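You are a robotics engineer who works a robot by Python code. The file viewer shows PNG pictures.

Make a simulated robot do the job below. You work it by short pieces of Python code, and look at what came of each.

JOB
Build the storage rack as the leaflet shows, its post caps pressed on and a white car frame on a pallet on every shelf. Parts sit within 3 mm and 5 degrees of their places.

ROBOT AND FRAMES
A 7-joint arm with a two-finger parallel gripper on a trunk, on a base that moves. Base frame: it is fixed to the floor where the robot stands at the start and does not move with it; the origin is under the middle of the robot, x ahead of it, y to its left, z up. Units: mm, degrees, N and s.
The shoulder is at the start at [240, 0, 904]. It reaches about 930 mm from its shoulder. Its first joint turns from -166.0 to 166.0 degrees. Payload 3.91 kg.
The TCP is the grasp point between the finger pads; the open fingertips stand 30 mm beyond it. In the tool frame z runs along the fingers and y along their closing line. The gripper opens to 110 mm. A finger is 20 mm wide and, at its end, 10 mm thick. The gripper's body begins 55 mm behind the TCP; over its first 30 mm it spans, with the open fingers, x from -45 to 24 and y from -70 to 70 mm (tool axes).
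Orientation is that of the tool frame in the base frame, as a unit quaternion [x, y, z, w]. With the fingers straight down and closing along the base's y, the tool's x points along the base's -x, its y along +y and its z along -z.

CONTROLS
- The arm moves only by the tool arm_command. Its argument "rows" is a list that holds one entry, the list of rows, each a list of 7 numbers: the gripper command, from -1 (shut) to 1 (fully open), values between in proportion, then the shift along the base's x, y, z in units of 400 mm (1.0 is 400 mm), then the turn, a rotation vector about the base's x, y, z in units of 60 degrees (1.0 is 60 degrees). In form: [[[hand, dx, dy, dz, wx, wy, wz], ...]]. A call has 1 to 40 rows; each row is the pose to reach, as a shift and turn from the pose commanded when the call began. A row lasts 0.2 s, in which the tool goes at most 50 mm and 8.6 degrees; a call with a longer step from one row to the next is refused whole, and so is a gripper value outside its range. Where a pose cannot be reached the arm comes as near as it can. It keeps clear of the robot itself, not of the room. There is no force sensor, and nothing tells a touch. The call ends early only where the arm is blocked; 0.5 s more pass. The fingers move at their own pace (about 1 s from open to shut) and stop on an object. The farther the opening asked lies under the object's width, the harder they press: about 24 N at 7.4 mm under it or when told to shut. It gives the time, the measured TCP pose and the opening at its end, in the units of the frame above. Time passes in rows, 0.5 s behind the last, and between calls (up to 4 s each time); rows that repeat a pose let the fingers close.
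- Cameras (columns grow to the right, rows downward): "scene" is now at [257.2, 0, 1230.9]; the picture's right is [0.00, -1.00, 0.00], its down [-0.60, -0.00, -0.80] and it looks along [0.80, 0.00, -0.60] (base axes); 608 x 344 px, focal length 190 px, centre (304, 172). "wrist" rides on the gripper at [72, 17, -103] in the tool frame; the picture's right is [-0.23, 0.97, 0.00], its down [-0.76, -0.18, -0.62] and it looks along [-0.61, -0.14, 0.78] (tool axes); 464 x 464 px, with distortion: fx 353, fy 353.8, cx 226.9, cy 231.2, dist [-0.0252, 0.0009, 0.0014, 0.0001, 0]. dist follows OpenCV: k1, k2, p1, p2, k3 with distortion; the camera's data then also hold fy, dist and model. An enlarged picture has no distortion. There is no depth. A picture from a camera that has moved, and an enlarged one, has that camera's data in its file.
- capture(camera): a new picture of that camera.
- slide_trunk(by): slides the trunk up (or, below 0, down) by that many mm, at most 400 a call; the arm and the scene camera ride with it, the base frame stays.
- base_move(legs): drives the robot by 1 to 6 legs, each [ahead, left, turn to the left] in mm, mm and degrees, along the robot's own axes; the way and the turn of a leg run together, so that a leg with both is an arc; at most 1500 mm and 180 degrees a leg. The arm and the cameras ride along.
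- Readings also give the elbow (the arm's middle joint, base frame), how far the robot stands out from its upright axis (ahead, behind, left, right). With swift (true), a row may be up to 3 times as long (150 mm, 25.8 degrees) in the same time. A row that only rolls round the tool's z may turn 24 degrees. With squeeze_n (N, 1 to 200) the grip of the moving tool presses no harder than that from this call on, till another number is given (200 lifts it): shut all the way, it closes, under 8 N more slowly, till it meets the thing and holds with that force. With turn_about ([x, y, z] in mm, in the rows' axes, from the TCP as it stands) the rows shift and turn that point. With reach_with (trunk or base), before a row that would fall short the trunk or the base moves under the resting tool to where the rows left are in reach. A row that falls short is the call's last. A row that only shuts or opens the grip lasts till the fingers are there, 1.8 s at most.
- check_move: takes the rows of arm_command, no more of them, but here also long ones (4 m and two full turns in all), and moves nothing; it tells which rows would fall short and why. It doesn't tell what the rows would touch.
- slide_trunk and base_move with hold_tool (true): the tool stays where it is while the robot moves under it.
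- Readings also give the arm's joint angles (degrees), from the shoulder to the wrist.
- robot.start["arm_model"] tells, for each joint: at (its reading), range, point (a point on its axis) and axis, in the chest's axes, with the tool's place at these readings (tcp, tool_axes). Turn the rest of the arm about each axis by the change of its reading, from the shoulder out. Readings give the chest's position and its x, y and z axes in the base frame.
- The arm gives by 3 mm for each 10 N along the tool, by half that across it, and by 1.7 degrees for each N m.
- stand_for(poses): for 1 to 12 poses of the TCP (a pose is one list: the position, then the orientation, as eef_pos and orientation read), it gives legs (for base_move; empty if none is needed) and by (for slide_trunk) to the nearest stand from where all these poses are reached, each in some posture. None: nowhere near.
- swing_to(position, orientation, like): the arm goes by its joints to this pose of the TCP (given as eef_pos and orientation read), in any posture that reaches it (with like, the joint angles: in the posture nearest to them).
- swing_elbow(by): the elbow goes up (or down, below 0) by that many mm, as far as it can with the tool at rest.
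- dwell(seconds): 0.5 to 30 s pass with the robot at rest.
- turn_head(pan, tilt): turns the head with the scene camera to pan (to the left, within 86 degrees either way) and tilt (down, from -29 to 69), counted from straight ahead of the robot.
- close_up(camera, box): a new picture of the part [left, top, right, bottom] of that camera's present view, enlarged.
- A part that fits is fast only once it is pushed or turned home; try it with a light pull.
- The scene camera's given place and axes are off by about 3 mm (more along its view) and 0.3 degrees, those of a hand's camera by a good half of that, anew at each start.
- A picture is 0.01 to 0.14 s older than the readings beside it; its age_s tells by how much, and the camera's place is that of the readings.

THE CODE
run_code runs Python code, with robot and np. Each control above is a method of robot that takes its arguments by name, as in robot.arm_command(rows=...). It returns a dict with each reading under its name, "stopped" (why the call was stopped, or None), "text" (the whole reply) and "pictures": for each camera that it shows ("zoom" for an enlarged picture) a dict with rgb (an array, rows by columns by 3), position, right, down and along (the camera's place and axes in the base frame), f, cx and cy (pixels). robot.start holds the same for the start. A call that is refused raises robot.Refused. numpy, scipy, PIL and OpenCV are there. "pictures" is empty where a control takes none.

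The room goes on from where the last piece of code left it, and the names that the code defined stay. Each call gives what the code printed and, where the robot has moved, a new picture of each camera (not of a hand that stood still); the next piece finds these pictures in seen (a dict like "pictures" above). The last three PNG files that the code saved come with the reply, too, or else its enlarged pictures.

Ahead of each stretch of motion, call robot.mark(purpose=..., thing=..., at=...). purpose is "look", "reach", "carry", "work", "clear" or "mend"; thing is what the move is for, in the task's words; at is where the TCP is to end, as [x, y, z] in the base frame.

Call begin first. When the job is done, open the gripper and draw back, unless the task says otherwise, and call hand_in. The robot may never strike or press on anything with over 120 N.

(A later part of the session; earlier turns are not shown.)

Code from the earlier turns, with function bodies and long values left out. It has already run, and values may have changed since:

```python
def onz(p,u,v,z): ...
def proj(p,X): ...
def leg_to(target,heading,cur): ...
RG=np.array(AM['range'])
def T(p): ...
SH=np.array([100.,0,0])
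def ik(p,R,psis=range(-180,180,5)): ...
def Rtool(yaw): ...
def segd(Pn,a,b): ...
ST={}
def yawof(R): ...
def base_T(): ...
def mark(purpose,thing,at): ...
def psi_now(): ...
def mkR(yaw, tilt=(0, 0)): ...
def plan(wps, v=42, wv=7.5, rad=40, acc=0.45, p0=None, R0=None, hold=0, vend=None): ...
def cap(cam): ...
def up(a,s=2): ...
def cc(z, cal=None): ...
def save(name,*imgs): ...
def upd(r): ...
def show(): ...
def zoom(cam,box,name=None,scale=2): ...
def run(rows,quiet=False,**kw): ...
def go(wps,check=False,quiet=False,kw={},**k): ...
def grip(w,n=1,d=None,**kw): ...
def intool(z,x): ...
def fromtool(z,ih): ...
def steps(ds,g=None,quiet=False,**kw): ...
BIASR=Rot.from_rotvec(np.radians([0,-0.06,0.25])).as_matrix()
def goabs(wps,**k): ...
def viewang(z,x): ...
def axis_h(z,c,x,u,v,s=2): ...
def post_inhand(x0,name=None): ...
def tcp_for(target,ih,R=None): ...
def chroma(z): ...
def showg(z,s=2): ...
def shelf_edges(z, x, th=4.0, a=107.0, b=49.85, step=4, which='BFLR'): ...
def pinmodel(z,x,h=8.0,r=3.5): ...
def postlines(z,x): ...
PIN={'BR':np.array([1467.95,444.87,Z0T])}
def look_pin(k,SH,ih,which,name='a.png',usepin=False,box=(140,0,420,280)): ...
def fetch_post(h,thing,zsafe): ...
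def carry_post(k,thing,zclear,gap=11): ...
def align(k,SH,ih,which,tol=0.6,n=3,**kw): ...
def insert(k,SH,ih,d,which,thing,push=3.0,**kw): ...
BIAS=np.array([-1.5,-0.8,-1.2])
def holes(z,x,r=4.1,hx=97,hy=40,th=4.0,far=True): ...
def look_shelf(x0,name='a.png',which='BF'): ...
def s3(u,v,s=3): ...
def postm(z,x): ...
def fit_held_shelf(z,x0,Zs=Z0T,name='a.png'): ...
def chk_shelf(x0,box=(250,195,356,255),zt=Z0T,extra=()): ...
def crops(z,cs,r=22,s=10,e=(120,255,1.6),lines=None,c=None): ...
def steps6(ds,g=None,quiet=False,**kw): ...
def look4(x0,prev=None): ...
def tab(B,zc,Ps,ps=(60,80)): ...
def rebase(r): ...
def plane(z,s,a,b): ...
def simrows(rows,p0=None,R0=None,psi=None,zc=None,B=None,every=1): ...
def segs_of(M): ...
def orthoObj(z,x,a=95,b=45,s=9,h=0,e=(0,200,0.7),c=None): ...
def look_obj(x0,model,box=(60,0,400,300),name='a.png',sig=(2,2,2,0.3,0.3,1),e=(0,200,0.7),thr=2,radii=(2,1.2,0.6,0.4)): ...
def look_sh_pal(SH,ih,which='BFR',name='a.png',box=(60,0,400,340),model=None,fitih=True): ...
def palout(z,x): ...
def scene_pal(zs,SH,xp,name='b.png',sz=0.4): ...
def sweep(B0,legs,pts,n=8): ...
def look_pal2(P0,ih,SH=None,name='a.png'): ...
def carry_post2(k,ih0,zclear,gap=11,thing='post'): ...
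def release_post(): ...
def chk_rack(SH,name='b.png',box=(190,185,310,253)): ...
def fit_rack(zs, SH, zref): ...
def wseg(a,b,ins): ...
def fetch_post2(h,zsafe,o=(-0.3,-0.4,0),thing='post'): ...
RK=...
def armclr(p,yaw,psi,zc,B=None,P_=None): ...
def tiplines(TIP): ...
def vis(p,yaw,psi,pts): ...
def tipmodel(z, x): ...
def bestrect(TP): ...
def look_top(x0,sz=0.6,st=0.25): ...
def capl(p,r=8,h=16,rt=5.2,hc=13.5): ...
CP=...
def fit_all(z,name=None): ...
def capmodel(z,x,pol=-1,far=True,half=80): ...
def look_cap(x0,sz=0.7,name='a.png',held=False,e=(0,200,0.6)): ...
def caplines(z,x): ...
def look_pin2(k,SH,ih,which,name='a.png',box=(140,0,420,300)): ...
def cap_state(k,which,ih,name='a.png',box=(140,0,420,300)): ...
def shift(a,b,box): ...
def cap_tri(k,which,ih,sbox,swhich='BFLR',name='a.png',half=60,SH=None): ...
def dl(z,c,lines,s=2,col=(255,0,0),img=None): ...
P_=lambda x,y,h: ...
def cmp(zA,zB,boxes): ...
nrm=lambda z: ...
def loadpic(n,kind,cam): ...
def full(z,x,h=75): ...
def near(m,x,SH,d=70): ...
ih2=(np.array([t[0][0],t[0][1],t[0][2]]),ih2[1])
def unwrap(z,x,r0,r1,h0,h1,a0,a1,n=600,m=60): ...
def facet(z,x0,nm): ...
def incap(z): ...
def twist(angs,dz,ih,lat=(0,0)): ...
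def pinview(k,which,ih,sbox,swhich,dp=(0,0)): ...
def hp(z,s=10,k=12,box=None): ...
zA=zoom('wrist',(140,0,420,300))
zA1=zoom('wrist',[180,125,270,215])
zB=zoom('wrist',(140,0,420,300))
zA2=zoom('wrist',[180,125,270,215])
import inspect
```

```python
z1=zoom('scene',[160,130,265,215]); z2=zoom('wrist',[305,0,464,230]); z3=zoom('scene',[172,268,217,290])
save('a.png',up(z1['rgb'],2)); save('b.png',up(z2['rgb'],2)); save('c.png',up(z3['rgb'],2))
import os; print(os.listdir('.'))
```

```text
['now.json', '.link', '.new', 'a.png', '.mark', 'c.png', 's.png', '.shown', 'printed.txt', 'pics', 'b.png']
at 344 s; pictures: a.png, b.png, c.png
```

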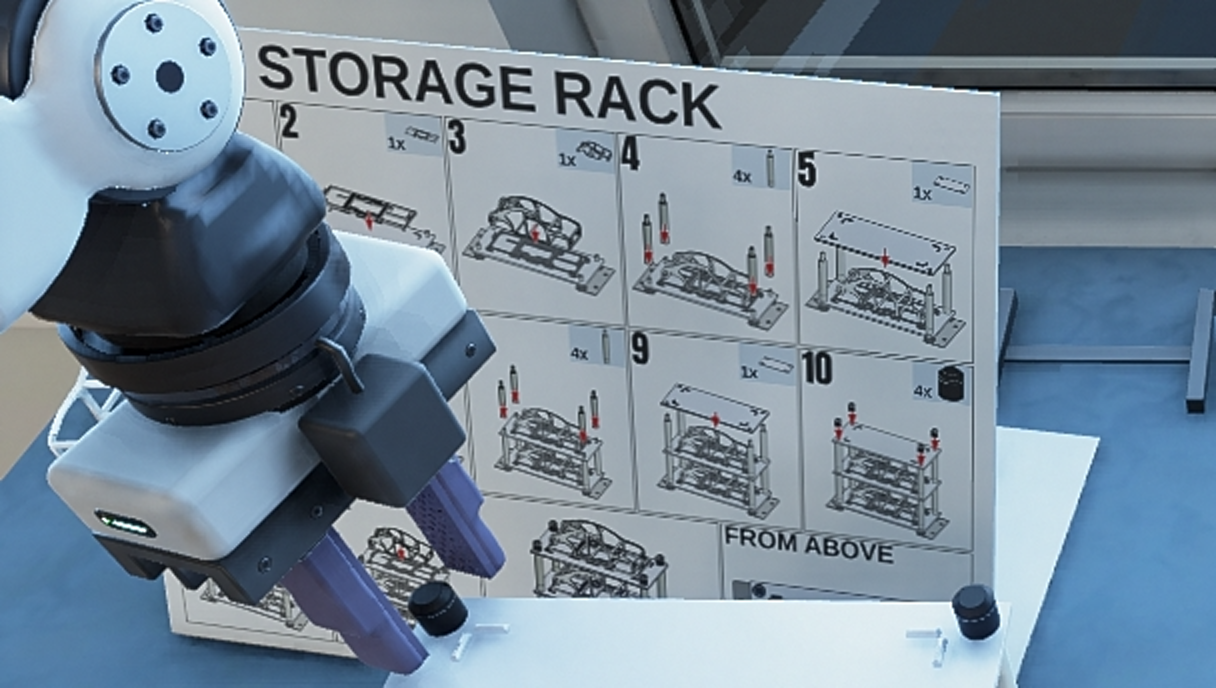

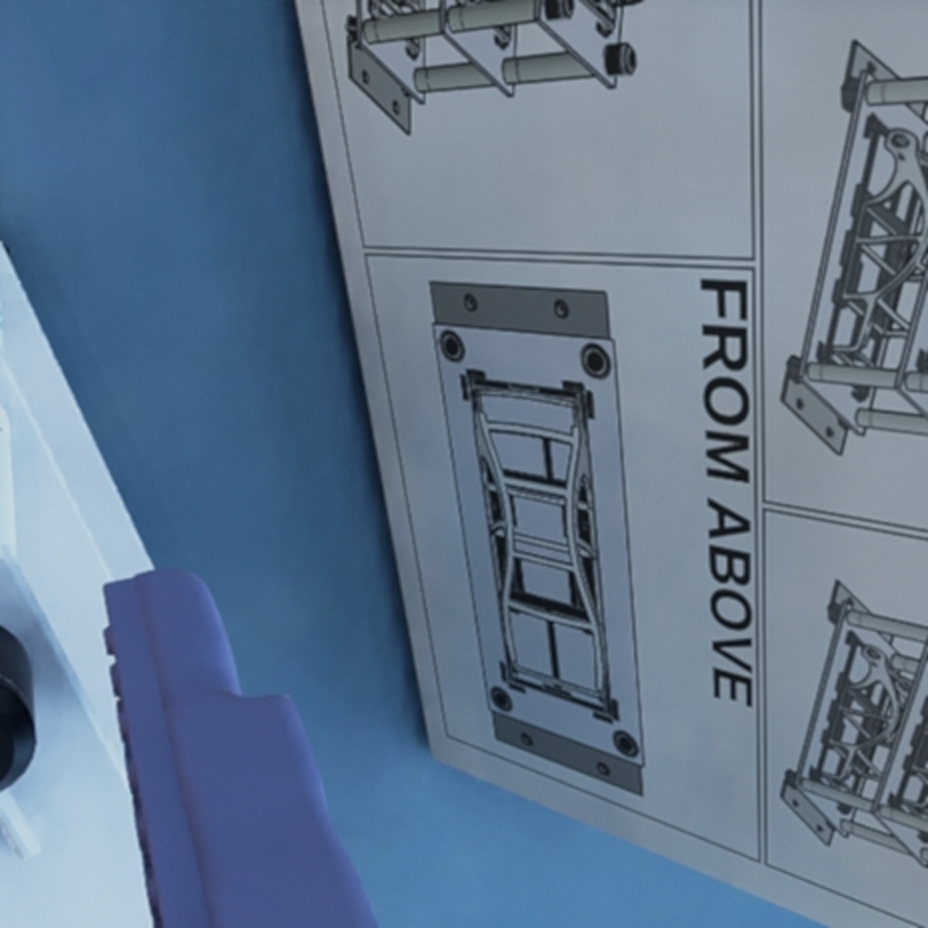

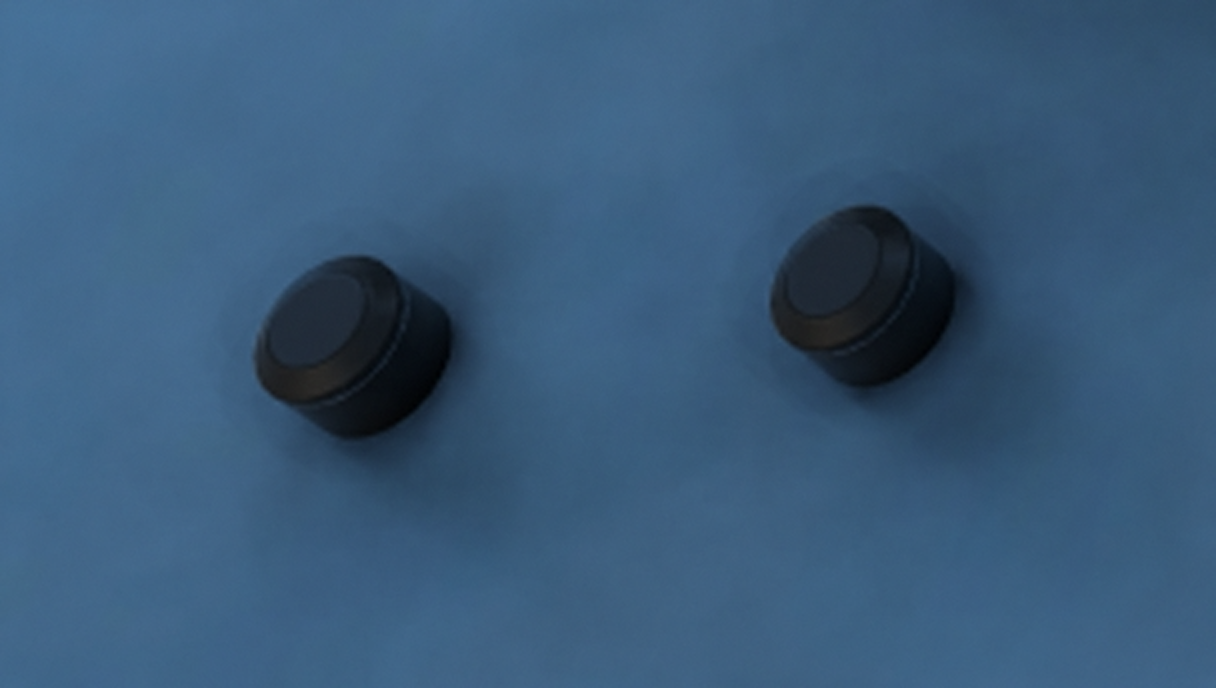

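```python
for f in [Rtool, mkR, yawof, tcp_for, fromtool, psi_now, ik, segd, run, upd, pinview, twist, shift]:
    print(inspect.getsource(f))
print(ST['R'], RK.shape, RK.min(0), RK.max(0))
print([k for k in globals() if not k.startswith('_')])
```

```text
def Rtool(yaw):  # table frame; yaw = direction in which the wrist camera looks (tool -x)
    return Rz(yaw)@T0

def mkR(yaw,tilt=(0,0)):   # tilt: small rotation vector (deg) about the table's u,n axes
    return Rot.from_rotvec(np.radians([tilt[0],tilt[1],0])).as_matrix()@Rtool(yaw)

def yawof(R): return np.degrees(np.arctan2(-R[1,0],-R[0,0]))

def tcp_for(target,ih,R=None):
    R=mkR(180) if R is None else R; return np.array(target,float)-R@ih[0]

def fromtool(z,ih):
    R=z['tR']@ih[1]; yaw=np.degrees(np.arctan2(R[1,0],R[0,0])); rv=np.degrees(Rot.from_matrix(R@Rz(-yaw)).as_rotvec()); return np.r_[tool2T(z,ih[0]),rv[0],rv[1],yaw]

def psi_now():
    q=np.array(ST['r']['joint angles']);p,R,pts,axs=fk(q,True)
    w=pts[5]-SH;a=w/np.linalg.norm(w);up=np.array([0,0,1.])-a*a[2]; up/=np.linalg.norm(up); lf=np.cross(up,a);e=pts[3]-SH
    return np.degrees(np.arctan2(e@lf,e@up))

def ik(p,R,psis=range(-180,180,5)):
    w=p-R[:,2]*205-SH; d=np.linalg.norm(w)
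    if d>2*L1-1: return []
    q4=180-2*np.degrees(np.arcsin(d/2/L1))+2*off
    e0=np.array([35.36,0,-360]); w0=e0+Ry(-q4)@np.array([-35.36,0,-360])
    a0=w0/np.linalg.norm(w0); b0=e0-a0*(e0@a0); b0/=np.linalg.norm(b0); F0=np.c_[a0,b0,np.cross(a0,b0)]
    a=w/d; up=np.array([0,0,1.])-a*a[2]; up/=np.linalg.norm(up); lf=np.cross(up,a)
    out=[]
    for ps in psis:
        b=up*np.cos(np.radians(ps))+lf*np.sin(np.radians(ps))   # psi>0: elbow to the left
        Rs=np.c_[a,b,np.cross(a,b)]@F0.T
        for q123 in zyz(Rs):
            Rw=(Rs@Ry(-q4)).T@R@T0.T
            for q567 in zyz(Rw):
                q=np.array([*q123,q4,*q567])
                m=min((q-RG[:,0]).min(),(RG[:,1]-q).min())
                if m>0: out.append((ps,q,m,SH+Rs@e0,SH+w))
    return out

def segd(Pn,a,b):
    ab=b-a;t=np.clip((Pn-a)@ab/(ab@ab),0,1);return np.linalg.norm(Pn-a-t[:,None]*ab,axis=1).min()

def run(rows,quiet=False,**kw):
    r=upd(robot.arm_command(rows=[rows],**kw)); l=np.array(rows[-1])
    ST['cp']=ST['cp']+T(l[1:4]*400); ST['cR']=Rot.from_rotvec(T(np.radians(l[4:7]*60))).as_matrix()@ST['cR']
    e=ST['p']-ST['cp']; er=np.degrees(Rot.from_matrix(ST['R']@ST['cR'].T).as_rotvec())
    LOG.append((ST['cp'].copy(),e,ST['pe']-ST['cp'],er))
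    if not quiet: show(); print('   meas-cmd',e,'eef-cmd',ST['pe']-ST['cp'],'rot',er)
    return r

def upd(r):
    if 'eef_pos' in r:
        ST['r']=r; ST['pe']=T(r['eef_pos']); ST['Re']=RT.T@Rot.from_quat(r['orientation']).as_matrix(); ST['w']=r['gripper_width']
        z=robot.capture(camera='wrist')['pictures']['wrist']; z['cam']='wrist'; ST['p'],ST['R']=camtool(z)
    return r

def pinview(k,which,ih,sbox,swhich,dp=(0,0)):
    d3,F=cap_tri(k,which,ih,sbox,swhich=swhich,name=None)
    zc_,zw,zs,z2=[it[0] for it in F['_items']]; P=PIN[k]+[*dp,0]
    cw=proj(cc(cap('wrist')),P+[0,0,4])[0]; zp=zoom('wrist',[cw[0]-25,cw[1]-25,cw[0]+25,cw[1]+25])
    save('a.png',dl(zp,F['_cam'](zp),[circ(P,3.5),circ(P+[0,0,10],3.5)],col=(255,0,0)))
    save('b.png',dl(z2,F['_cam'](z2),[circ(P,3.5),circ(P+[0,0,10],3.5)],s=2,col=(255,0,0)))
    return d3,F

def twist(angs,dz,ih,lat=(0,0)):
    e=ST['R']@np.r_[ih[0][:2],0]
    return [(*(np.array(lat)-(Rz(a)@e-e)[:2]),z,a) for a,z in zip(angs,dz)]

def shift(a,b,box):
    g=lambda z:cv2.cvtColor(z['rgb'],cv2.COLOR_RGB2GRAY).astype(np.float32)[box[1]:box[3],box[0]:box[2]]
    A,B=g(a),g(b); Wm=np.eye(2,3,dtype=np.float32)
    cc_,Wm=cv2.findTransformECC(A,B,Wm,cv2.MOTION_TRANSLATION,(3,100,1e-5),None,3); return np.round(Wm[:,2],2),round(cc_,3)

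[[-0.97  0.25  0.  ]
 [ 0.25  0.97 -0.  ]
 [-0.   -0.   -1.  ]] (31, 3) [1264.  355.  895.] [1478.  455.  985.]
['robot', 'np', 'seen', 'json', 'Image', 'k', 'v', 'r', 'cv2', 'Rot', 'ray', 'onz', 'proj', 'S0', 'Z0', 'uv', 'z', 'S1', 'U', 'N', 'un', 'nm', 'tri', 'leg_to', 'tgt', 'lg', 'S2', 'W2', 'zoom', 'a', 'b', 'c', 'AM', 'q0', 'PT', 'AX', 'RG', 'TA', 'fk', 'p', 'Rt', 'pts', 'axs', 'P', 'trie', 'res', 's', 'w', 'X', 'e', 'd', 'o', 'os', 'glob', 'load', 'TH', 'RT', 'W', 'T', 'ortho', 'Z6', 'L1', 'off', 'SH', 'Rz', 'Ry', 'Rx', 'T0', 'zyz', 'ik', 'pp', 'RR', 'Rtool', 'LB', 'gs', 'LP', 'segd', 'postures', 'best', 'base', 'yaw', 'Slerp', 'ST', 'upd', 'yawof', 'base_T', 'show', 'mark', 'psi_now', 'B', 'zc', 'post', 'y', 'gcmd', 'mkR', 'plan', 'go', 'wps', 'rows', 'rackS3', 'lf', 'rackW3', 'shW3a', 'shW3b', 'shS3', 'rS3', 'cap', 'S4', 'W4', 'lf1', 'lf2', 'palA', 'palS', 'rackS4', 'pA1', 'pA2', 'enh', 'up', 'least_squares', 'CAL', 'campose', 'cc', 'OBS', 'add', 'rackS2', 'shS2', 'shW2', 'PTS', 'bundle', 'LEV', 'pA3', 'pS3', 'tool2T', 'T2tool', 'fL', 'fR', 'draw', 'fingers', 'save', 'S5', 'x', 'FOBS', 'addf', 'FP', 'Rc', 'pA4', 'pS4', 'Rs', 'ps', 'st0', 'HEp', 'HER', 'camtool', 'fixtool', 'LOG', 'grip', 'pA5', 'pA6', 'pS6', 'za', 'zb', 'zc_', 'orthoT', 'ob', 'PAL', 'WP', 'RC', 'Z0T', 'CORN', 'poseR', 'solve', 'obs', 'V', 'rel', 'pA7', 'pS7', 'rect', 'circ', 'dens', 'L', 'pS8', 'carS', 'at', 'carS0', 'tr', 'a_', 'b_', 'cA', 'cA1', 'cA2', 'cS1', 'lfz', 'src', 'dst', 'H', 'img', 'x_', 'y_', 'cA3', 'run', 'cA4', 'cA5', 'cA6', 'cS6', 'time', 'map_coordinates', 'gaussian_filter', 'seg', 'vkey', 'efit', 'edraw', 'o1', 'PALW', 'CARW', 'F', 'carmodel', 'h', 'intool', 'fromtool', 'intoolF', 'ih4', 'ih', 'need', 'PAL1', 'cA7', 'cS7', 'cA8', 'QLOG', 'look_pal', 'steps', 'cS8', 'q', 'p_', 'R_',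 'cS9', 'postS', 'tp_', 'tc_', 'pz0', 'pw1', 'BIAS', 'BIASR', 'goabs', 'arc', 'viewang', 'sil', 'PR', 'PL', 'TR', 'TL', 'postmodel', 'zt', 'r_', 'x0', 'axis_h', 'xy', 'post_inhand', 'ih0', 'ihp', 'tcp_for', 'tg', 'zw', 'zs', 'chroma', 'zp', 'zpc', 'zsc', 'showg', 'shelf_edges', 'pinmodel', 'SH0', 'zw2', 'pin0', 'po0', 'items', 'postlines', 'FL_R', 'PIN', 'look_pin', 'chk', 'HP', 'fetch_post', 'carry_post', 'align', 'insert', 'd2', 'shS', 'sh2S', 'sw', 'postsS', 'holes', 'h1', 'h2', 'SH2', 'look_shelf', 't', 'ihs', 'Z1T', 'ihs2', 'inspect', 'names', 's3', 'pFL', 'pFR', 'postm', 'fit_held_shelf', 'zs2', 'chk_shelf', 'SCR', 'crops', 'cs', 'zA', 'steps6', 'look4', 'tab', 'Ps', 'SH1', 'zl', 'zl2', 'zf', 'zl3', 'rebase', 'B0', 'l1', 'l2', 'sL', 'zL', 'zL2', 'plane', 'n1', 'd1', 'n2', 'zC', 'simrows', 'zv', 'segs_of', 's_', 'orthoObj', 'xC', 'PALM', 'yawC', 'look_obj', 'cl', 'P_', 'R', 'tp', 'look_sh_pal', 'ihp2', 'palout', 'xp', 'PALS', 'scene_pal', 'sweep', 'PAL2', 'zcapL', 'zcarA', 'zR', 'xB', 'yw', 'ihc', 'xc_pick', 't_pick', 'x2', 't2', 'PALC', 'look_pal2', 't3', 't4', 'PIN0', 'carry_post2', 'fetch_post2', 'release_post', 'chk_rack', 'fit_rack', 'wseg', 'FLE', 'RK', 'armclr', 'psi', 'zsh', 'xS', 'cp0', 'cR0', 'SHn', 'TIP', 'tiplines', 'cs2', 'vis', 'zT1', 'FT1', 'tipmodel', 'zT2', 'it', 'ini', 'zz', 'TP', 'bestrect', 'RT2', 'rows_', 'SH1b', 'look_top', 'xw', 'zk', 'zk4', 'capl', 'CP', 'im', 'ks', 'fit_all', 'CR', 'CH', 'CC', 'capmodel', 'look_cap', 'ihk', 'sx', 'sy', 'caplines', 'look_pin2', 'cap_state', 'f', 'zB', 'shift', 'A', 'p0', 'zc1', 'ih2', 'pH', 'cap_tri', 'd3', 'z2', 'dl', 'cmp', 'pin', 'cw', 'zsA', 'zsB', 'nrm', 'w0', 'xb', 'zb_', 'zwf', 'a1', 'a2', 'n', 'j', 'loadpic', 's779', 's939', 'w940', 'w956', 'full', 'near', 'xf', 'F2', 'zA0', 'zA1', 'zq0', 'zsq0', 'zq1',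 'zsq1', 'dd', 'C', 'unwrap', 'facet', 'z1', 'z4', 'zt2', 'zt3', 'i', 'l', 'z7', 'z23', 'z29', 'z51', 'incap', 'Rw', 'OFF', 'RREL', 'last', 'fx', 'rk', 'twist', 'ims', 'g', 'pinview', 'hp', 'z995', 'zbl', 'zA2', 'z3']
at 344 s; pictures: none, as the robot has not moved
```

```python
z=zoom('scene',[110,112,240,215])
R=ST['R'];p=ST['p']
def tl(P): return [p+R@np.array(x,float) for x in P]
ring=lambda r,zz:np.array(tl([(r*np.cos(a),r*np.sin(a),zz) for a in np.linspace(0,2*np.pi,40)]))
box=lambda x0,x1,y0,y1,zz:np.array(tl([(x0,y0,zz),(x1,y0,zz),(x1,y1,zz),(x0,y1,zz),(x0,y0,zz)]))
save('a.png',dl(z,cc(z),[ring(45,-110),ring(45,-140),box(-24,24,-70,70,-55),box(-45,-24,-25,25,-55),box(-45,-24,-25,25,-85)],s=2,col=(255,0,0)))
```

```text
at 344 s; pictures: a.png
```

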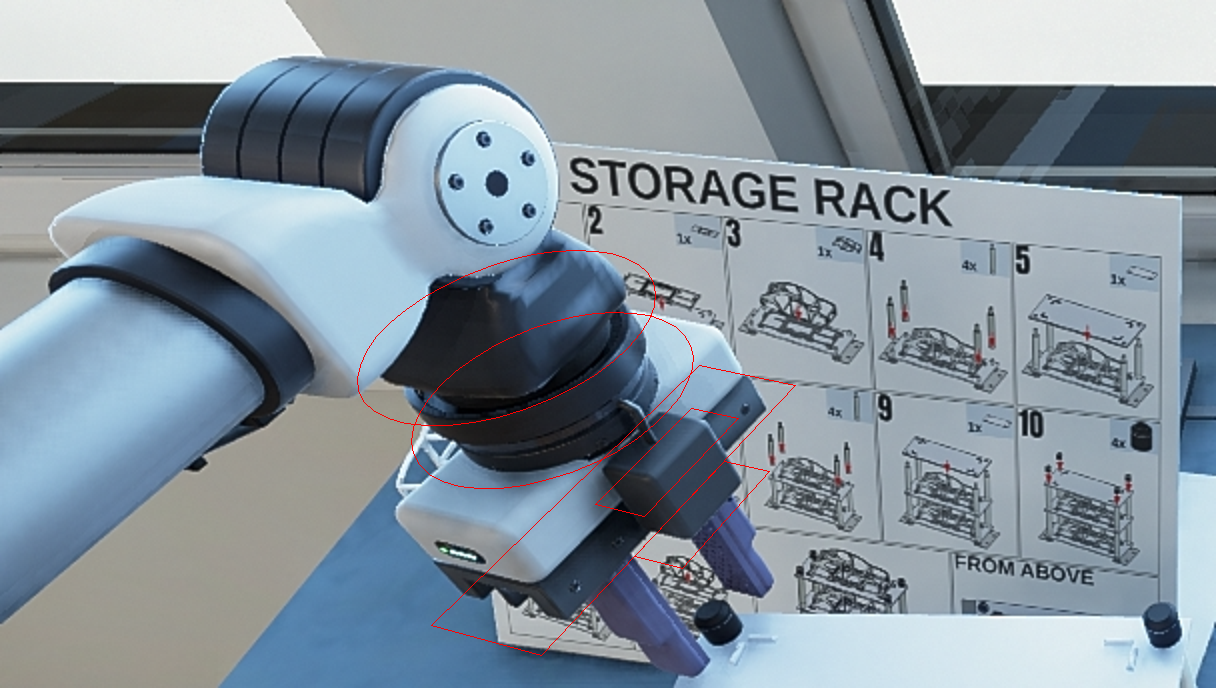

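```python
p=ST['p']
wps=[((p[0],p[1],1045),346,32),((1234,290,1042),385,32),((1238,295,930),388,32),((CP[2][0],CP[2][1],862),388,32)]
rows=plan(wps,p0=ST['cp']+BIAS,R0=BIASR@ST['cR'],rad=[18,45,40,40]); print(len(rows),BIAS); simrows(rows,every=2)
print(robot.check_move(rows=[rows])['text'])
```

```text
12 [-1.5 -0.8 -1.2]
0 [1275.  446. 1022.] yaw -14 q [-100, 103, 85, 109, 76, 91, -84] elb [1256.   86. 1215.] arm clr 226 hand clr 112
2 [1265.  410. 1044.] yaw -4 q [-106, 105, 82, 111, 73, 92, -91] elb [1265.   49. 1226.] arm clr 270 hand clr 156
4 [1250.  351. 1043.] yaw 11 q [-116, 105, 81, 116, 72, 92, -101] elb [1282.   -9. 1227.] arm clr 321 hand clr 209
6 [1236.  296. 1022.] yaw 25 q [-125, 104, 82, 120, 74, 90, -109] elb [1304.  -59. 1218.] arm clr 360 hand clr 251
8 [1238.  297.  939.] yaw 28 q [-124, 98, 92, 122, 84, 84, -114] elb [1295.  -59. 1178.] arm clr 320 hand clr 211
10 [1242.  301.  871.] yaw 28 q [-123, 93, 100, 122, 92, 80, -116] elb [1287.  -51. 1144.] arm clr 282 hand clr 182
11 [1242.  302.  862.] yaw 28 q [-122, 93, 101, 122, 93, 79, -117] elb [1286.  -50. 1139.] arm clr 277 hand clr 180
would fall short: row 7, 8, 9, 10, 11, 12 (row 7: the arm would meet the robot's body; short by 32.0 mm and 7.0 degrees; the last pose is in reach with the trunk moved by -100.0 mm; with reach_with the robot looks for a place from which the rows are in reach)
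at 344 s; pictures: scene, wrist
```

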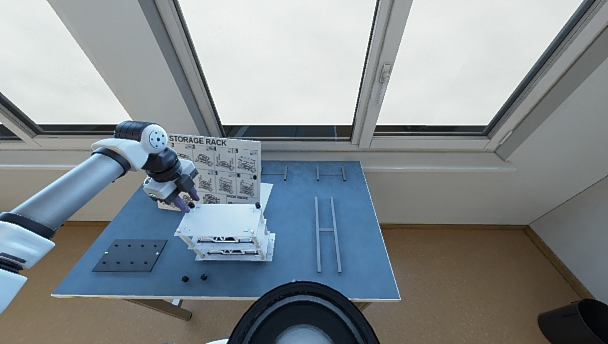

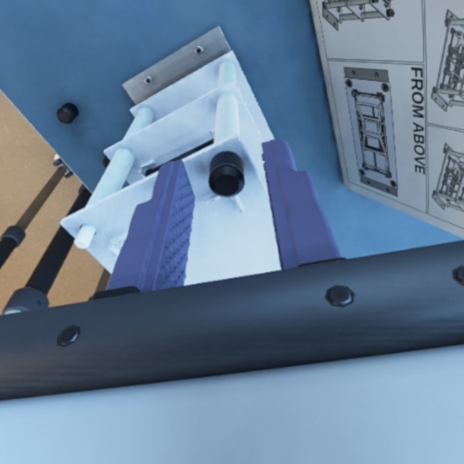

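```python
B=base_T(); print(B,psi_now(),SH,RG)
Ps=[('c2',(1242,300,834),28),('c2up',(1234,290,1042),25),('c3',(1297,305.6,834),70),('c3up',(1297,285,1042),60),('FL',(1273,365,1014),20),('FL',(1273,365,1014),340),('FR',(1467,365,1014),320),('FR',(1467,365,1014),20)]
for dB,psi in [((0,0),78),((0,0),60),((0,0),45),((0,-100),78),((0,-100),65),((0,-150),78),((50,-100),78)]:
    print(dB,psi)
    for nm,p_,y in Ps:
        print('   ',nm,y,armclr(p_,y,psi,1128.8,B=(B[0]+dB[0],B[1]+dB[1],B[2])))
```

```text
(np.float64(1610.4120228274614), np.float64(-120.51625090734795), np.float64(91.11189736768)) 81.9818531772843 [100.   0.   0.] [[-164.  164.]
 [ -66.  124.]
 [-147.  147.]
 [   2.  147.]
 [-164.  164.]
 [-115.  115.]
 [-172.  172.]]
(0, 0) 78
    c2 28 {'q': [-121, 94, 107, 121, 95, 74, -117], 'e': [1283.0, -44.0, 1144.0], 'ua': 256, 'el': 364, 'fa': 40}
    c2up 25 {'q': [-127, 108, 82, 119, 70, 88, -107], 'e': [1316.0, -62.0, 1246.0], 'ua': 256, 'el': 428, 'fa': 225}
    c3 70 {'q': [-120, 95, 108, 129, 98, 73, -168], 'e': [1281.0, -39.0, 1147.0], 'ua': 256, 'el': 361, 'fa': 34}
    c3up 60 {'q': [-130, 108, 77, 130, 68, 88, -151], 'e': [1326.0, -76.0, 1249.0], 'ua': 256, 'el': 441, 'fa': 225}
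    FL 20 {'q': [-114, 106, 85, 120, 73, 86, -114], 'e': [1279.0, 4.0, 1233.0], 'ua': 256, 'el': 364, 'fa': 184}
    FL 340 {'q': [-114, 106, 85, 120, 73, 86, -74], 'e': [1279.0, 4.0, 1233.0], 'ua': 256, 'el': 364, 'fa': 184}
    FR 320 {'q': [-104, 107, 76, 143, 69, 85, -89], 'e': [1266.0, 65.0, 1239.0], 'ua': 252, 'el': 318, 'fa': 184}
    FR 20 {'q': [-104, 107, 76, 143, 69, 85, -149], 'e': [1266.0, 65.0, 1239.0], 'ua': 252, 'el': 318, 'fa': 184}
(0, 0) 60
    c2 28 {'q': [-115, 109, 117, 121, 86, 58, -117], 'e': [1281.0, -6.0, 1228.0], 'ua': 256, 'el': 369, 'fa': 40}
    c2up 25 {'q': [-128, 124, 90, 119, 60, 74, -101], 'e': [1351.0, -42.0, 1328.0], 'ua': 256, 'el': 463, 'fa': 225}
    c3 70 {'q': [-114, 110, 117, 129, 91, 57, -170], 'e': [1280.0, 2.0, 1234.0], 'ua': 256, 'el': 366, 'fa': 34}
    c3up 60 None
    FL 20 {'q': [-114, 122, 94, 120, 63, 72, -108], 'e': [1314.0, 19.0, 1317.0], 'ua': 256, 'el': 406, 'fa': 184}
    FL 340 {'q': [-114, 122, 94, 120, 63, 72, -68], 'e': [1314.0, 19.0, 1317.0], 'ua': 256, 'el': 406, 'fa': 184}
    FR 320 {'q': [-107, 123, 81, 143, 62, 69, -82], 'e': [1312.0, 58.0, 1331.0], 'ua': 256, 'el': 389, 'fa': 184}
    FR 20 {'q': [-107, 123, 81, 143, 62, 69, -142], 'e': [1312.0, 58.0, 1331.0], 'ua': 256, 'el': 389, 'fa': 184}
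(0, 0) 45
    c2 28 {'q': [-108, 120, 127, 121, 78, 45, -115], 'e': [1290.0, 42.0, 1288.0], 'ua': 256, 'el': 368, 'fa': 40}
    c2up 25 None
    c3 70 {'q': [-106, 121, 127, 129, 84, 44, -169], 'e': [1293.0, 52.0, 1297.0], 'ua': 256, 'el': 367, 'fa': 34}
    c3up 60 None
    FL 20 None
    FL 340 None
    FR 320 None
    FR 20 None
(0, -100) 78
    c2 28 {'q': [-105, 93, 106, 111, 92, 74, -122], 'e': [1250.0, -47.0, 1140.0], 'ua': 333, 'el': 366, 'fa': 40}
    c2up 25 {'q': [-110, 108, 85, 109, 71, 89, -114], 'e': [1274.0, -69.0, 1243.0], 'ua': 339, 'el': 430, 'fa': 225}
    c3 70 None
    c3up 60 {'q': [-111, 108, 82, 119, 70, 88, -158], 'e': [1277.0, -76.0, 1246.0], 'ua': 339, 'el': 438, 'fa': 225}
    FL 20 {'q': [-97, 106, 88, 106, 74, 87, -118], 'e': [1258.0, 4.0, 1228.0], 'ua': 331, 'el': 361, 'fa': 184}
    FL 340 {'q': [-97, 106, 88, 106, 74, 87, -78], 'e': [1258.0, 4.0, 1228.0], 'ua': 331, 'el': 361, 'fa': 184}
    FR 320 {'q': [-87, 107, 83, 127, 72, 86, -90], 'e': [1263.0, 66.0, 1236.0], 'ua': 316, 'el': 315, 'fa': 184}
    FR 20 {'q': [-87, 107, 83, 127, 72, 86, -150], 'e': [1263.0, 66.0, 1236.0], 'ua': 316, 'el': 315, 'fa': 184}
(0, -100) 65
    c2 28 {'q': [-101, 103, 114, 111, 85, 63, -122], 'e': [1253.0, -25.0, 1198.0], 'ua': 334, 'el': 370, 'fa': 40}
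    c2up 25 {'q': [-110, 119, 92, 109, 63, 79, -110], 'e': [1298.0, -62.0, 1300.0], 'ua': 339, 'el': 456, 'fa': 225}
    c3 70 None
    c3up 60 {'q': [-112, 119, 88, 119, 63, 78, -154], 'e': [1304.0, -72.0, 1307.0], 'ua': 339, 'el': 468, 'fa': 225}
    FL 20 {'q': [-97, 116, 96, 106, 66, 77, -114], 'e': [1280.0, 9.0, 1285.0], 'ua': 335, 'el': 390, 'fa': 184}
    FL 340 {'q': [-97, 116, 96, 106, 66, 77, -74], 'e': [1280.0, 9.0, 1285.0], 'ua': 335, 'el': 390, 'fa': 184}
    FR 320 {'q': [-88, 118, 88, 127, 66, 75, -85], 'e': [1290.0, 60.0, 1300.0], 'ua': 328, 'el': 364, 'fa': 184}
    FR 20 {'q': [-88, 118, 88, 127, 66, 75, -145], 'e': [1290.0, 60.0, 1300.0], 'ua': 328, 'el': 364, 'fa': 184}
(0, -150) 78
    c2 28 {'q': [-97, 93, 106, 104, 91, 74, -123], 'e': [1245.0, -48.0, 1137.0], 'ua': 368, 'el': 366, 'fa': 40}
    c2up 25 {'q': [-101, 108, 87, 103, 72, 89, -116], 'e': [1264.0, -70.0, 1240.0], 'ua': 381, 'el': 430, 'fa': 225}
    c3 70 None
    c3up 60 {'q': [-102, 108, 84, 113, 71, 89, -160], 'e': [1266.0, -75.0, 1244.0], 'ua': 382, 'el': 436, 'fa': 225}
    FL 20 {'q': [-89, 106, 90, 98, 75, 88, -118], 'e': [1259.0, 4.0, 1225.0], 'ua': 363, 'el': 359, 'fa': 184}
    FL 340 {'q': [-89, 106, 90, 98, 75, 88, -78], 'e': [1259.0, 4.0, 1225.0], 'ua': 363, 'el': 359, 'fa': 184}
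    FR 320 {'q': [-79, 106, 85, 119, 73, 86, -88], 'e': [1272.0, 61.0, 1233.0], 'ua': 333, 'el': 318, 'fa': 184}
    FR 20 {'q': [-79, 106, 85, 119, 73, 86, -148], 'e': [1272.0, 61.0, 1233.0], 'ua': 333, 'el': 318, 'fa': 184}
(50, -100) 78
    c2 28 {'q': [-104, 93, 105, 102, 91, 74, -114], 'e': [1300.0, -44.0, 1137.0], 'ua': 341, 'el': 361, 'fa': 40}
    c2up 25 {'q': [-108, 108, 87, 100, 72, 89, -106], 'e': [1321.0, -61.0, 1239.0], 'ua': 355, 'el': 423, 'fa': 225}
    c3 70 {'q': [-104, 93, 106, 111, 93, 74, -165], 'e': [1299.0, -42.0, 1140.0], 'ua': 341, 'el': 361, 'fa': 34}
    c3up 60 {'q': [-111, 108, 84, 112, 71, 89, -151], 'e': [1326.0, -76.0, 1244.0], 'ua': 357, 'el': 439, 'fa': 225}
    FL 20 {'q': [-97, 106, 90, 99, 75, 88, -110], 'e': [1307.0, 5.0, 1225.0], 'ua': 338, 'el': 359, 'fa': 184}
    FL 340 {'q': [-97, 106, 90, 99, 75, 88, -70], 'e': [1307.0, 5.0, 1225.0], 'ua': 338, 'el': 359, 'fa': 184}
    FR 320 {'q': [-91, 107, 84, 123, 73, 86, -81], 'e': [1310.0, 39.0, 1235.0], 'ua': 329, 'el': 337, 'fa': 184}
    FR 20 {'q': [-91, 107, 84, 123, 73, 86, -141], 'e': [1310.0, 39.0, 1235.0], 'ua': 329, 'el': 337, 'fa': 184}
at 344 s; pictures: none, as the robot has not moved
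```

```python
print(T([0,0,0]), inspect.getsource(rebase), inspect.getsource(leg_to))
print(ST['r'].keys()); print({k:v for k,v in ST['r'].items() if 'stand' in k or 'out' in k})
p=ST['p']
mark('clear','post cap on the back-left post',(p[0],p[1],1048))
go([((p[0],p[1],1048),ST['R'],32)])
mark('reach','third post cap',(CP[2][0],CP[2][1],834))
rebase(robot.base_move(legs=[leg_to((1645,-228),91.1,base_T())])); show(); print(base_T())
```

```text
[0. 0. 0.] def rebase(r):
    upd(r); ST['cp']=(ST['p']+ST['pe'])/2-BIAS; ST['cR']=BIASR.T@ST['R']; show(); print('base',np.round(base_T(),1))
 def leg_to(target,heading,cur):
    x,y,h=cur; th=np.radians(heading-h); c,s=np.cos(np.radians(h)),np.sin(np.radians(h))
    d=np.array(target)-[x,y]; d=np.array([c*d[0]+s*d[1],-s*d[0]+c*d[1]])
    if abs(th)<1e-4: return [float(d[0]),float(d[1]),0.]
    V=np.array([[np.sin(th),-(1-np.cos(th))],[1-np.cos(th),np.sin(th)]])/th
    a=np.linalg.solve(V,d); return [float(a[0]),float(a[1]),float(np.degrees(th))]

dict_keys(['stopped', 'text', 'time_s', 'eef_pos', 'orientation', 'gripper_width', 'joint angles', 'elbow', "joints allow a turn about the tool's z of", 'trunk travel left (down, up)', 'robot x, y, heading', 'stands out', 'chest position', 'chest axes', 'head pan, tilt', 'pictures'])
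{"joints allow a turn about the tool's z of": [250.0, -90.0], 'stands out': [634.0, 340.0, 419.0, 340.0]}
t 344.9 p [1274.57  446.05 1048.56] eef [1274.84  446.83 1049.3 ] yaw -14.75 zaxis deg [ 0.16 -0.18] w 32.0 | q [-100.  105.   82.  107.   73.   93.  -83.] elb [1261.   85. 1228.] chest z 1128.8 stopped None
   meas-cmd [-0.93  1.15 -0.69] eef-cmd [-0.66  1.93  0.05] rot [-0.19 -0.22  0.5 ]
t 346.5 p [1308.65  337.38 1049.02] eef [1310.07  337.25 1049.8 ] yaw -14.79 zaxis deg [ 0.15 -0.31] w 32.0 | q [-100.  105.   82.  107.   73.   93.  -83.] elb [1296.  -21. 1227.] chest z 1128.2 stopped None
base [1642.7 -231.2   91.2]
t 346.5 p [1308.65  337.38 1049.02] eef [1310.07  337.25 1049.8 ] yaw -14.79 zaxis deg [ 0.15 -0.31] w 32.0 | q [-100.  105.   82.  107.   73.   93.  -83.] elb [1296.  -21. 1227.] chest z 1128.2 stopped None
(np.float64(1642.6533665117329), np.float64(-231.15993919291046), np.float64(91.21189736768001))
at 347 s; pictures: scene, wrist
```

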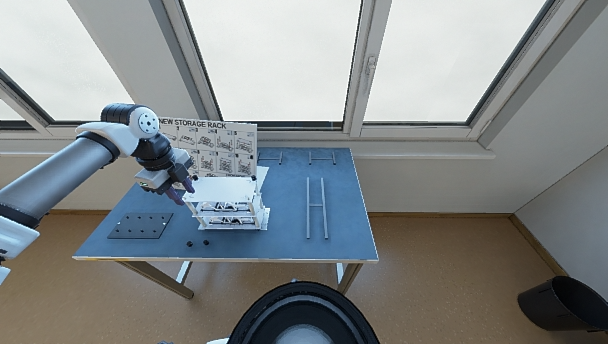

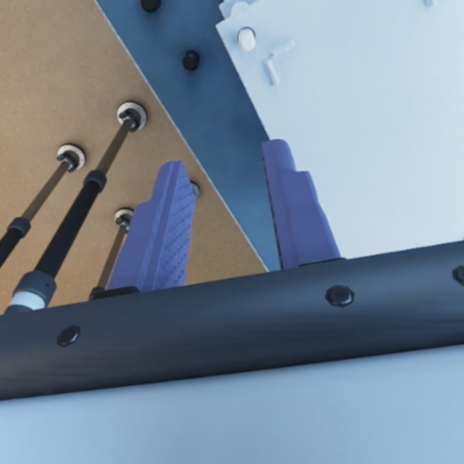

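```python
wps=[((1238,290,1000),380,32),((1239,296,915),388,32),((CP[2][0],CP[2][1],862),388,32)]
rows=plan(wps,p0=ST['cp']+BIAS,R0=BIASR@ST['cR'],rad=[45,40,40]); print(len(rows),BIAS); simrows(rows,every=1)
print(robot.check_move(rows=[rows])['text'])
z1=zoom('wrist',[210,0,300,90]); z2=zoom('scene',[180,170,275,250])
save('a.png',up(z1['rgb'],2)); save('b.png',up(z2['rgb'],2))
for k_ in (2,3): print(onz(cc(cap('scene')),proj(cc(cap('scene')),CP[k_])[0],815) if False else proj(cc(cap('scene')),CP[k_]),proj(cc(cap('wrist')),CP[k_]))
```

```text
10 [-1.5 -0.8 -1.2]
0 [1305.  335. 1047.] yaw -13 q [-100, 105, 83, 107, 73, 93, -84] elb [1291.  -24. 1227.] arm clr 329 hand clr 217
1 [1295.  328. 1040.] yaw -8 q [-101, 105, 83, 107, 74, 92, -88] elb [1291.  -32. 1224.] arm clr 333 hand clr 221
2 [1280.  319. 1029.] yaw -1 q [-103, 104, 84, 107, 75, 91, -93] elb [1291.  -42. 1218.] arm clr 338 hand clr 226
3 [1265.  309. 1019.] yaw 6 q [-104, 103, 86, 106, 76, 90, -98] elb [1291.  -52. 1213.] arm clr 344 hand clr 231
4 [1250.  299. 1008.] yaw 14 q [-106, 102, 87, 106, 77, 90, -103] elb [1292.  -61. 1208.] arm clr 349 hand clr 238
5 [1239.  293.  980.] yaw 21 q [-107, 101, 90, 105, 80, 88, -109] elb [1290.  -65. 1194.] arm clr 343 hand clr 232
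6 [1238.  294.  939.] yaw 26 q [-106, 98, 93, 106, 84, 85, -114] elb [1286.  -63. 1174.] arm clr 321 hand clr 212
7 [1239.  297.  898.] yaw 28 q [-105, 95, 97, 105, 87, 82, -116] elb [1283.  -58. 1153.] arm clr 299 hand clr 193
8 [1241.  299.  871.] yaw 28 q [-104, 93, 100, 105, 90, 80, -117] elb [1282.  -55. 1139.] arm clr 284 hand clr 184
9 [1241.  300.  862.] yaw 28 q [-104, 92, 101, 105, 91, 79, -117] elb [1281.  -53. 1135.] arm clr 279 hand clr 181
every row is in reach
[[188.33 242.78]] [[149.42   3.56]]
[[205.13 241.32]] [[190.77  63.55]]
at 347 s; pictures: scene, wrist, a.png, b.png
```

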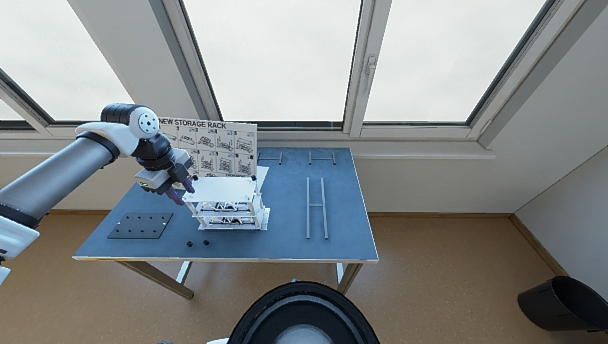

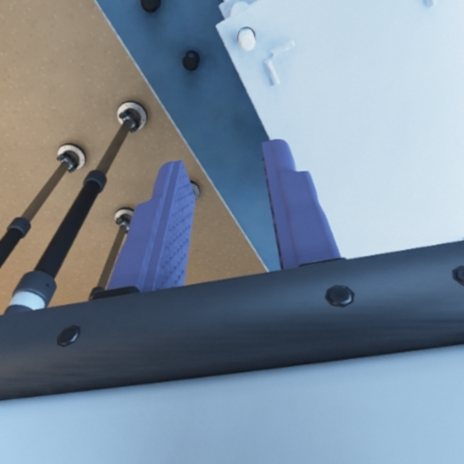

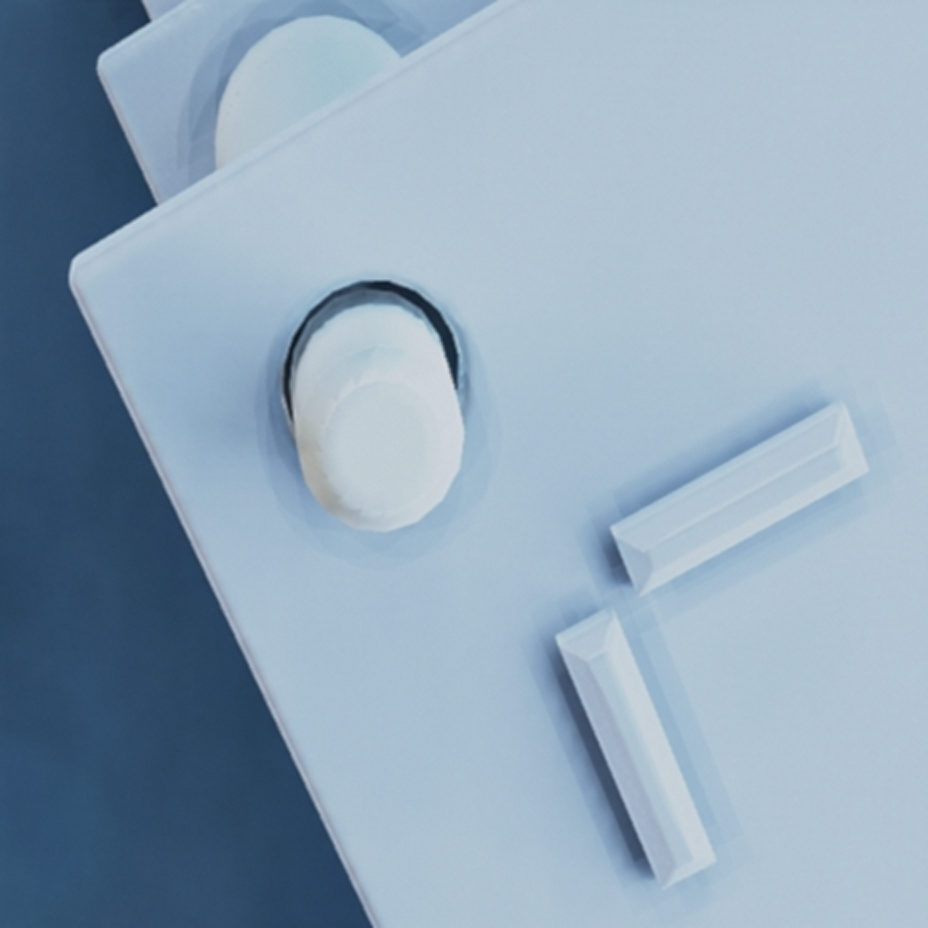

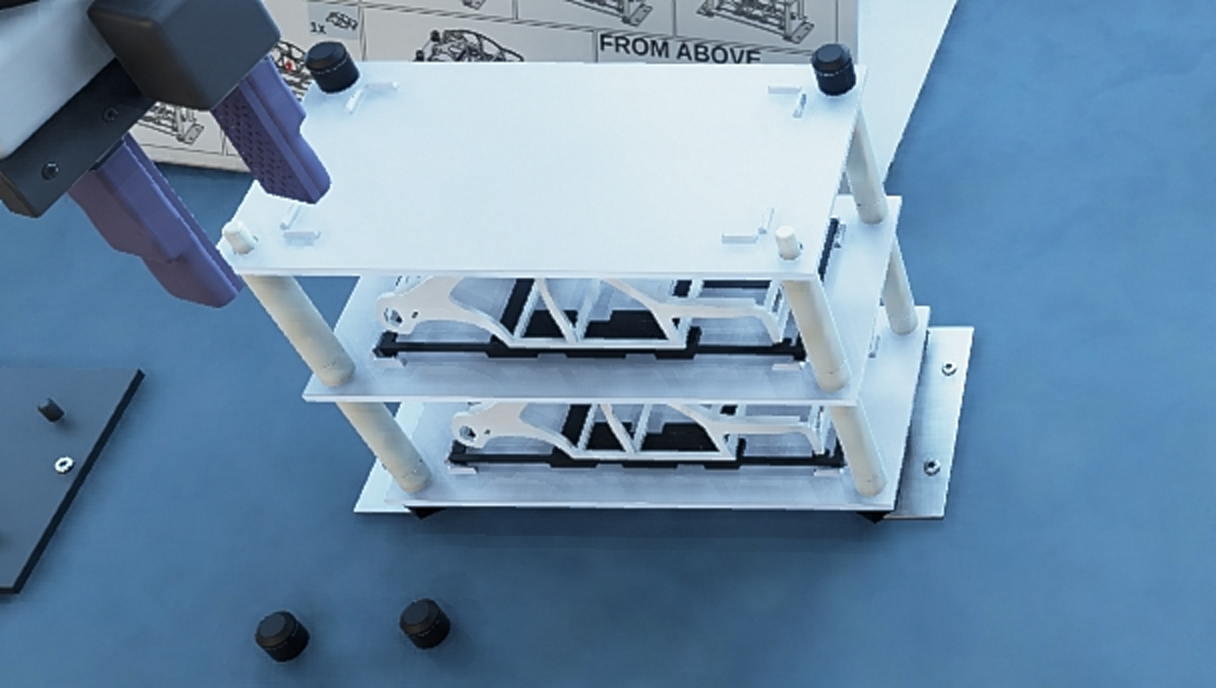

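```python
goabs(wps,rad=[45,40,40])
x,t=look_cap([CP[2][0],CP[2][1],800.2,0,0,0],sz=0.7)
```

```text
t 348.9 p [1242.67  296.93  862.01] eef [1242.02  295.55  862.9 ] yaw 27.86 zaxis deg [ 0.08 -0.14] w 32.0 | q [-104.   95.  102.  105.   88.   77. -117.] elb [1281.  -56. 1149.] chest z 1126.7 stopped None
   meas-cmd [-0.69 -3.62 -1.19] eef-cmd [-1.34 -4.99 -0.3 ] rot [-0.1  -0.12  0.11]
cap [1241.71  300.8   800.06] inl 51 62 bottom in tool [-0.96  4.04 61.93]
at 349 s; pictures: scene, wrist, a.png
```

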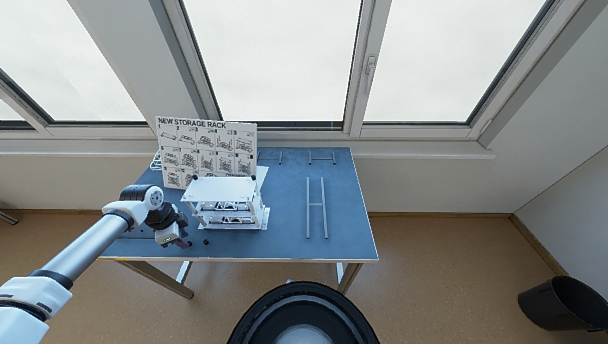

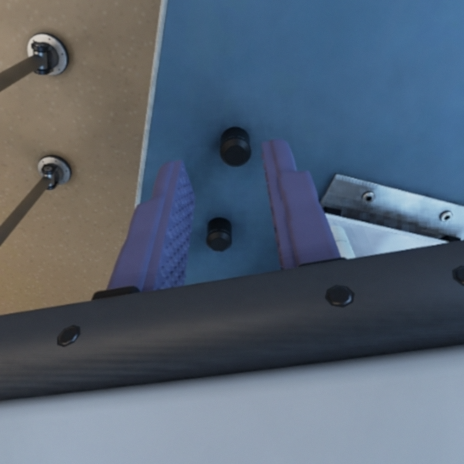

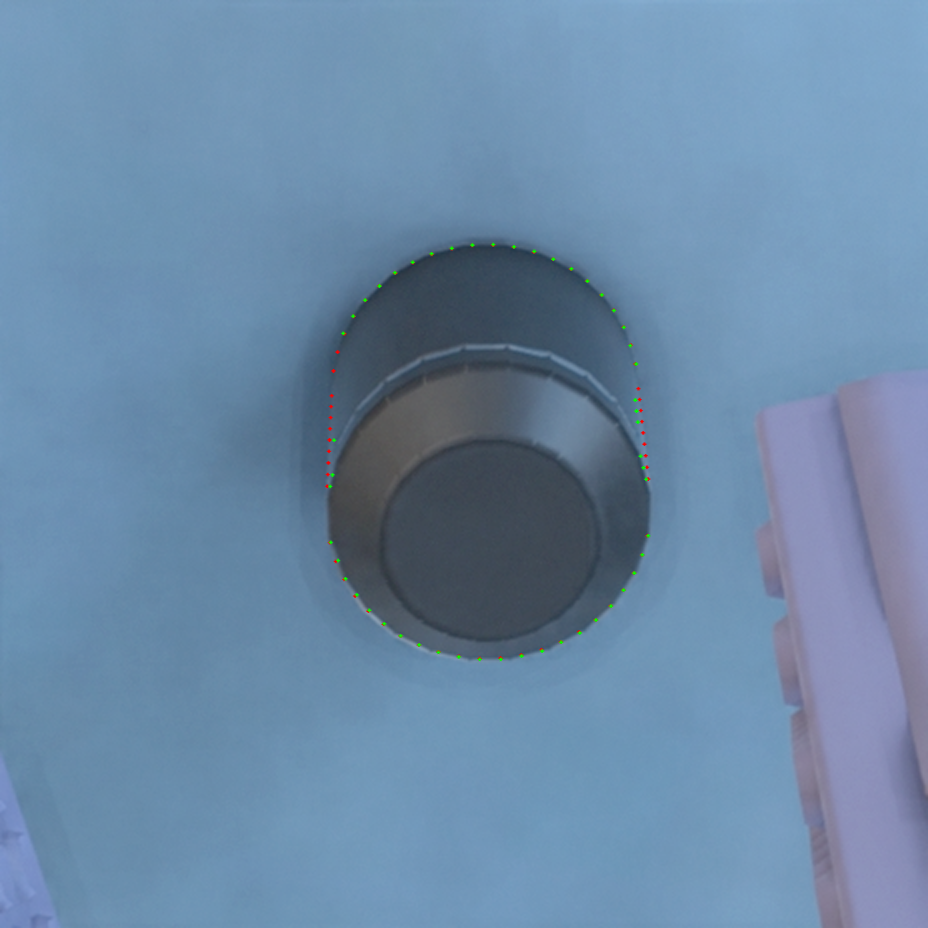

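```python
mark('reach','third post cap',(x[0],x[1],x[2]+34.1))
go([((x[0],x[1],x[2]+52),ST['R'],28),((x[0],x[1],x[2]+34.1),ST['R'],26)],rad=10)
x2,t2=look_cap(x,sz=0.3)
```

```text
t 349.8 p [1239.23  301.15  834.92] eef [1238.57  300.47  835.7 ] yaw 27.92 zaxis deg [-0.  -0.1] w 26.0 | q [-103.   93.  105.  103.   91.   75. -116.] elb [1281.  -46. 1135.] chest z 1126.7 stopped None
   meas-cmd [-3.17 -3.27 -0.43] eef-cmd [-3.83 -3.95  0.35] rot [-0.06 -0.04  0.17]
cap [1241.01  300.21  800.01] inl 43 62 bottom in tool [-1.17 -1.61 34.91]
at 350 s; pictures: scene, wrist, a.png
```

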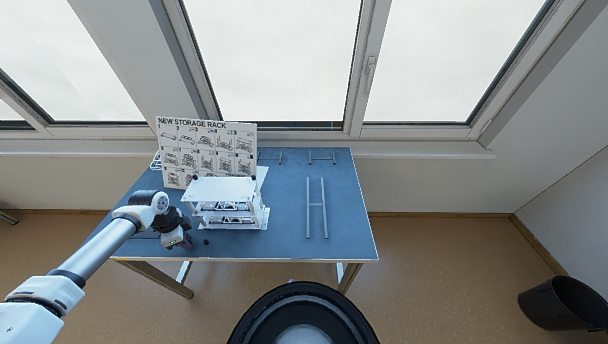

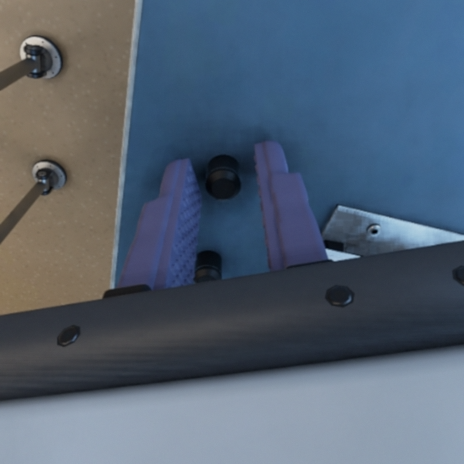

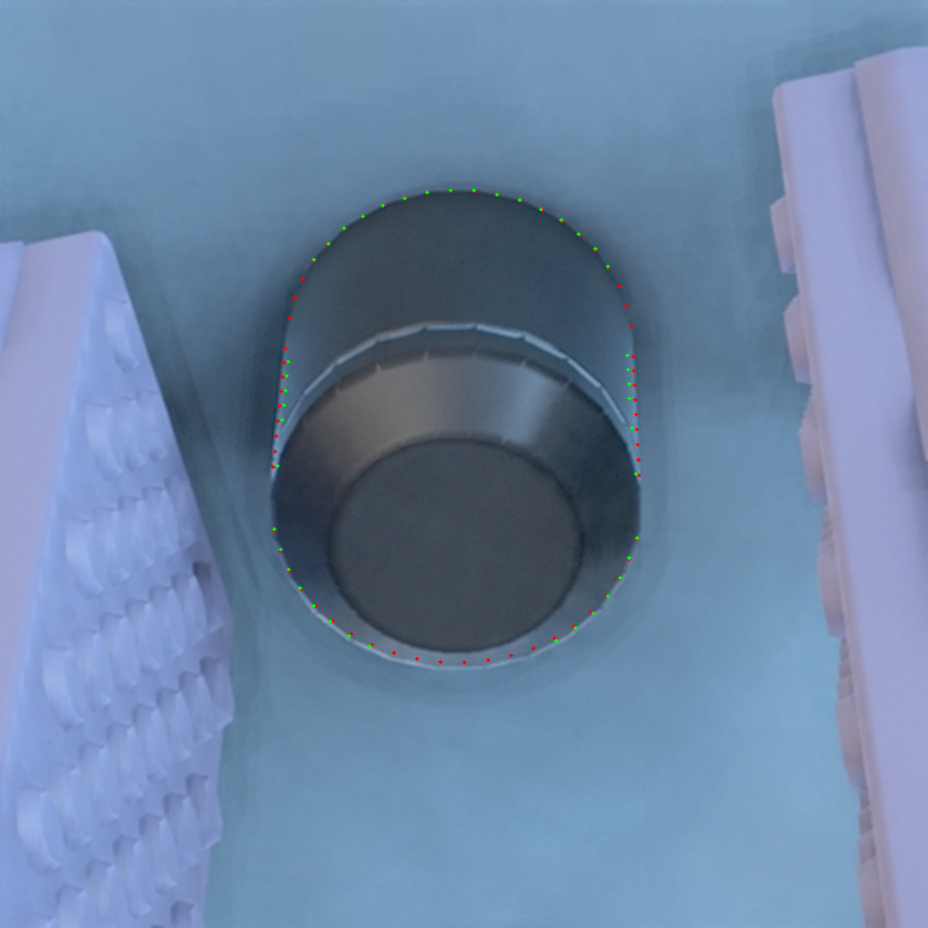

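```python
d=(x2[:3]+[0,0,34.1]-ST['p'])*0.7; print(d)
grip(0,d=d)
xh,ihk=look_cap(x2,held=True,sz=0.3)
print(ihk)
```

```text
[ 1.25 -0.66 -0.57]
grip 0 -> 13.9 None [1241.79  301.89  833.88]
cap [1242.02  302.05  800.05] inl 29 38 bottom in tool [-0.25  0.13 33.84]
(array([-0.25,  0.13, 33.84]), array([[-0.88, -0.47, -0.  ],
       [-0.47,  0.88, -0.  ],
       [ 0.  , -0.  , -1.  ]]))
at 351 s; pictures: scene, wrist, a.png
```

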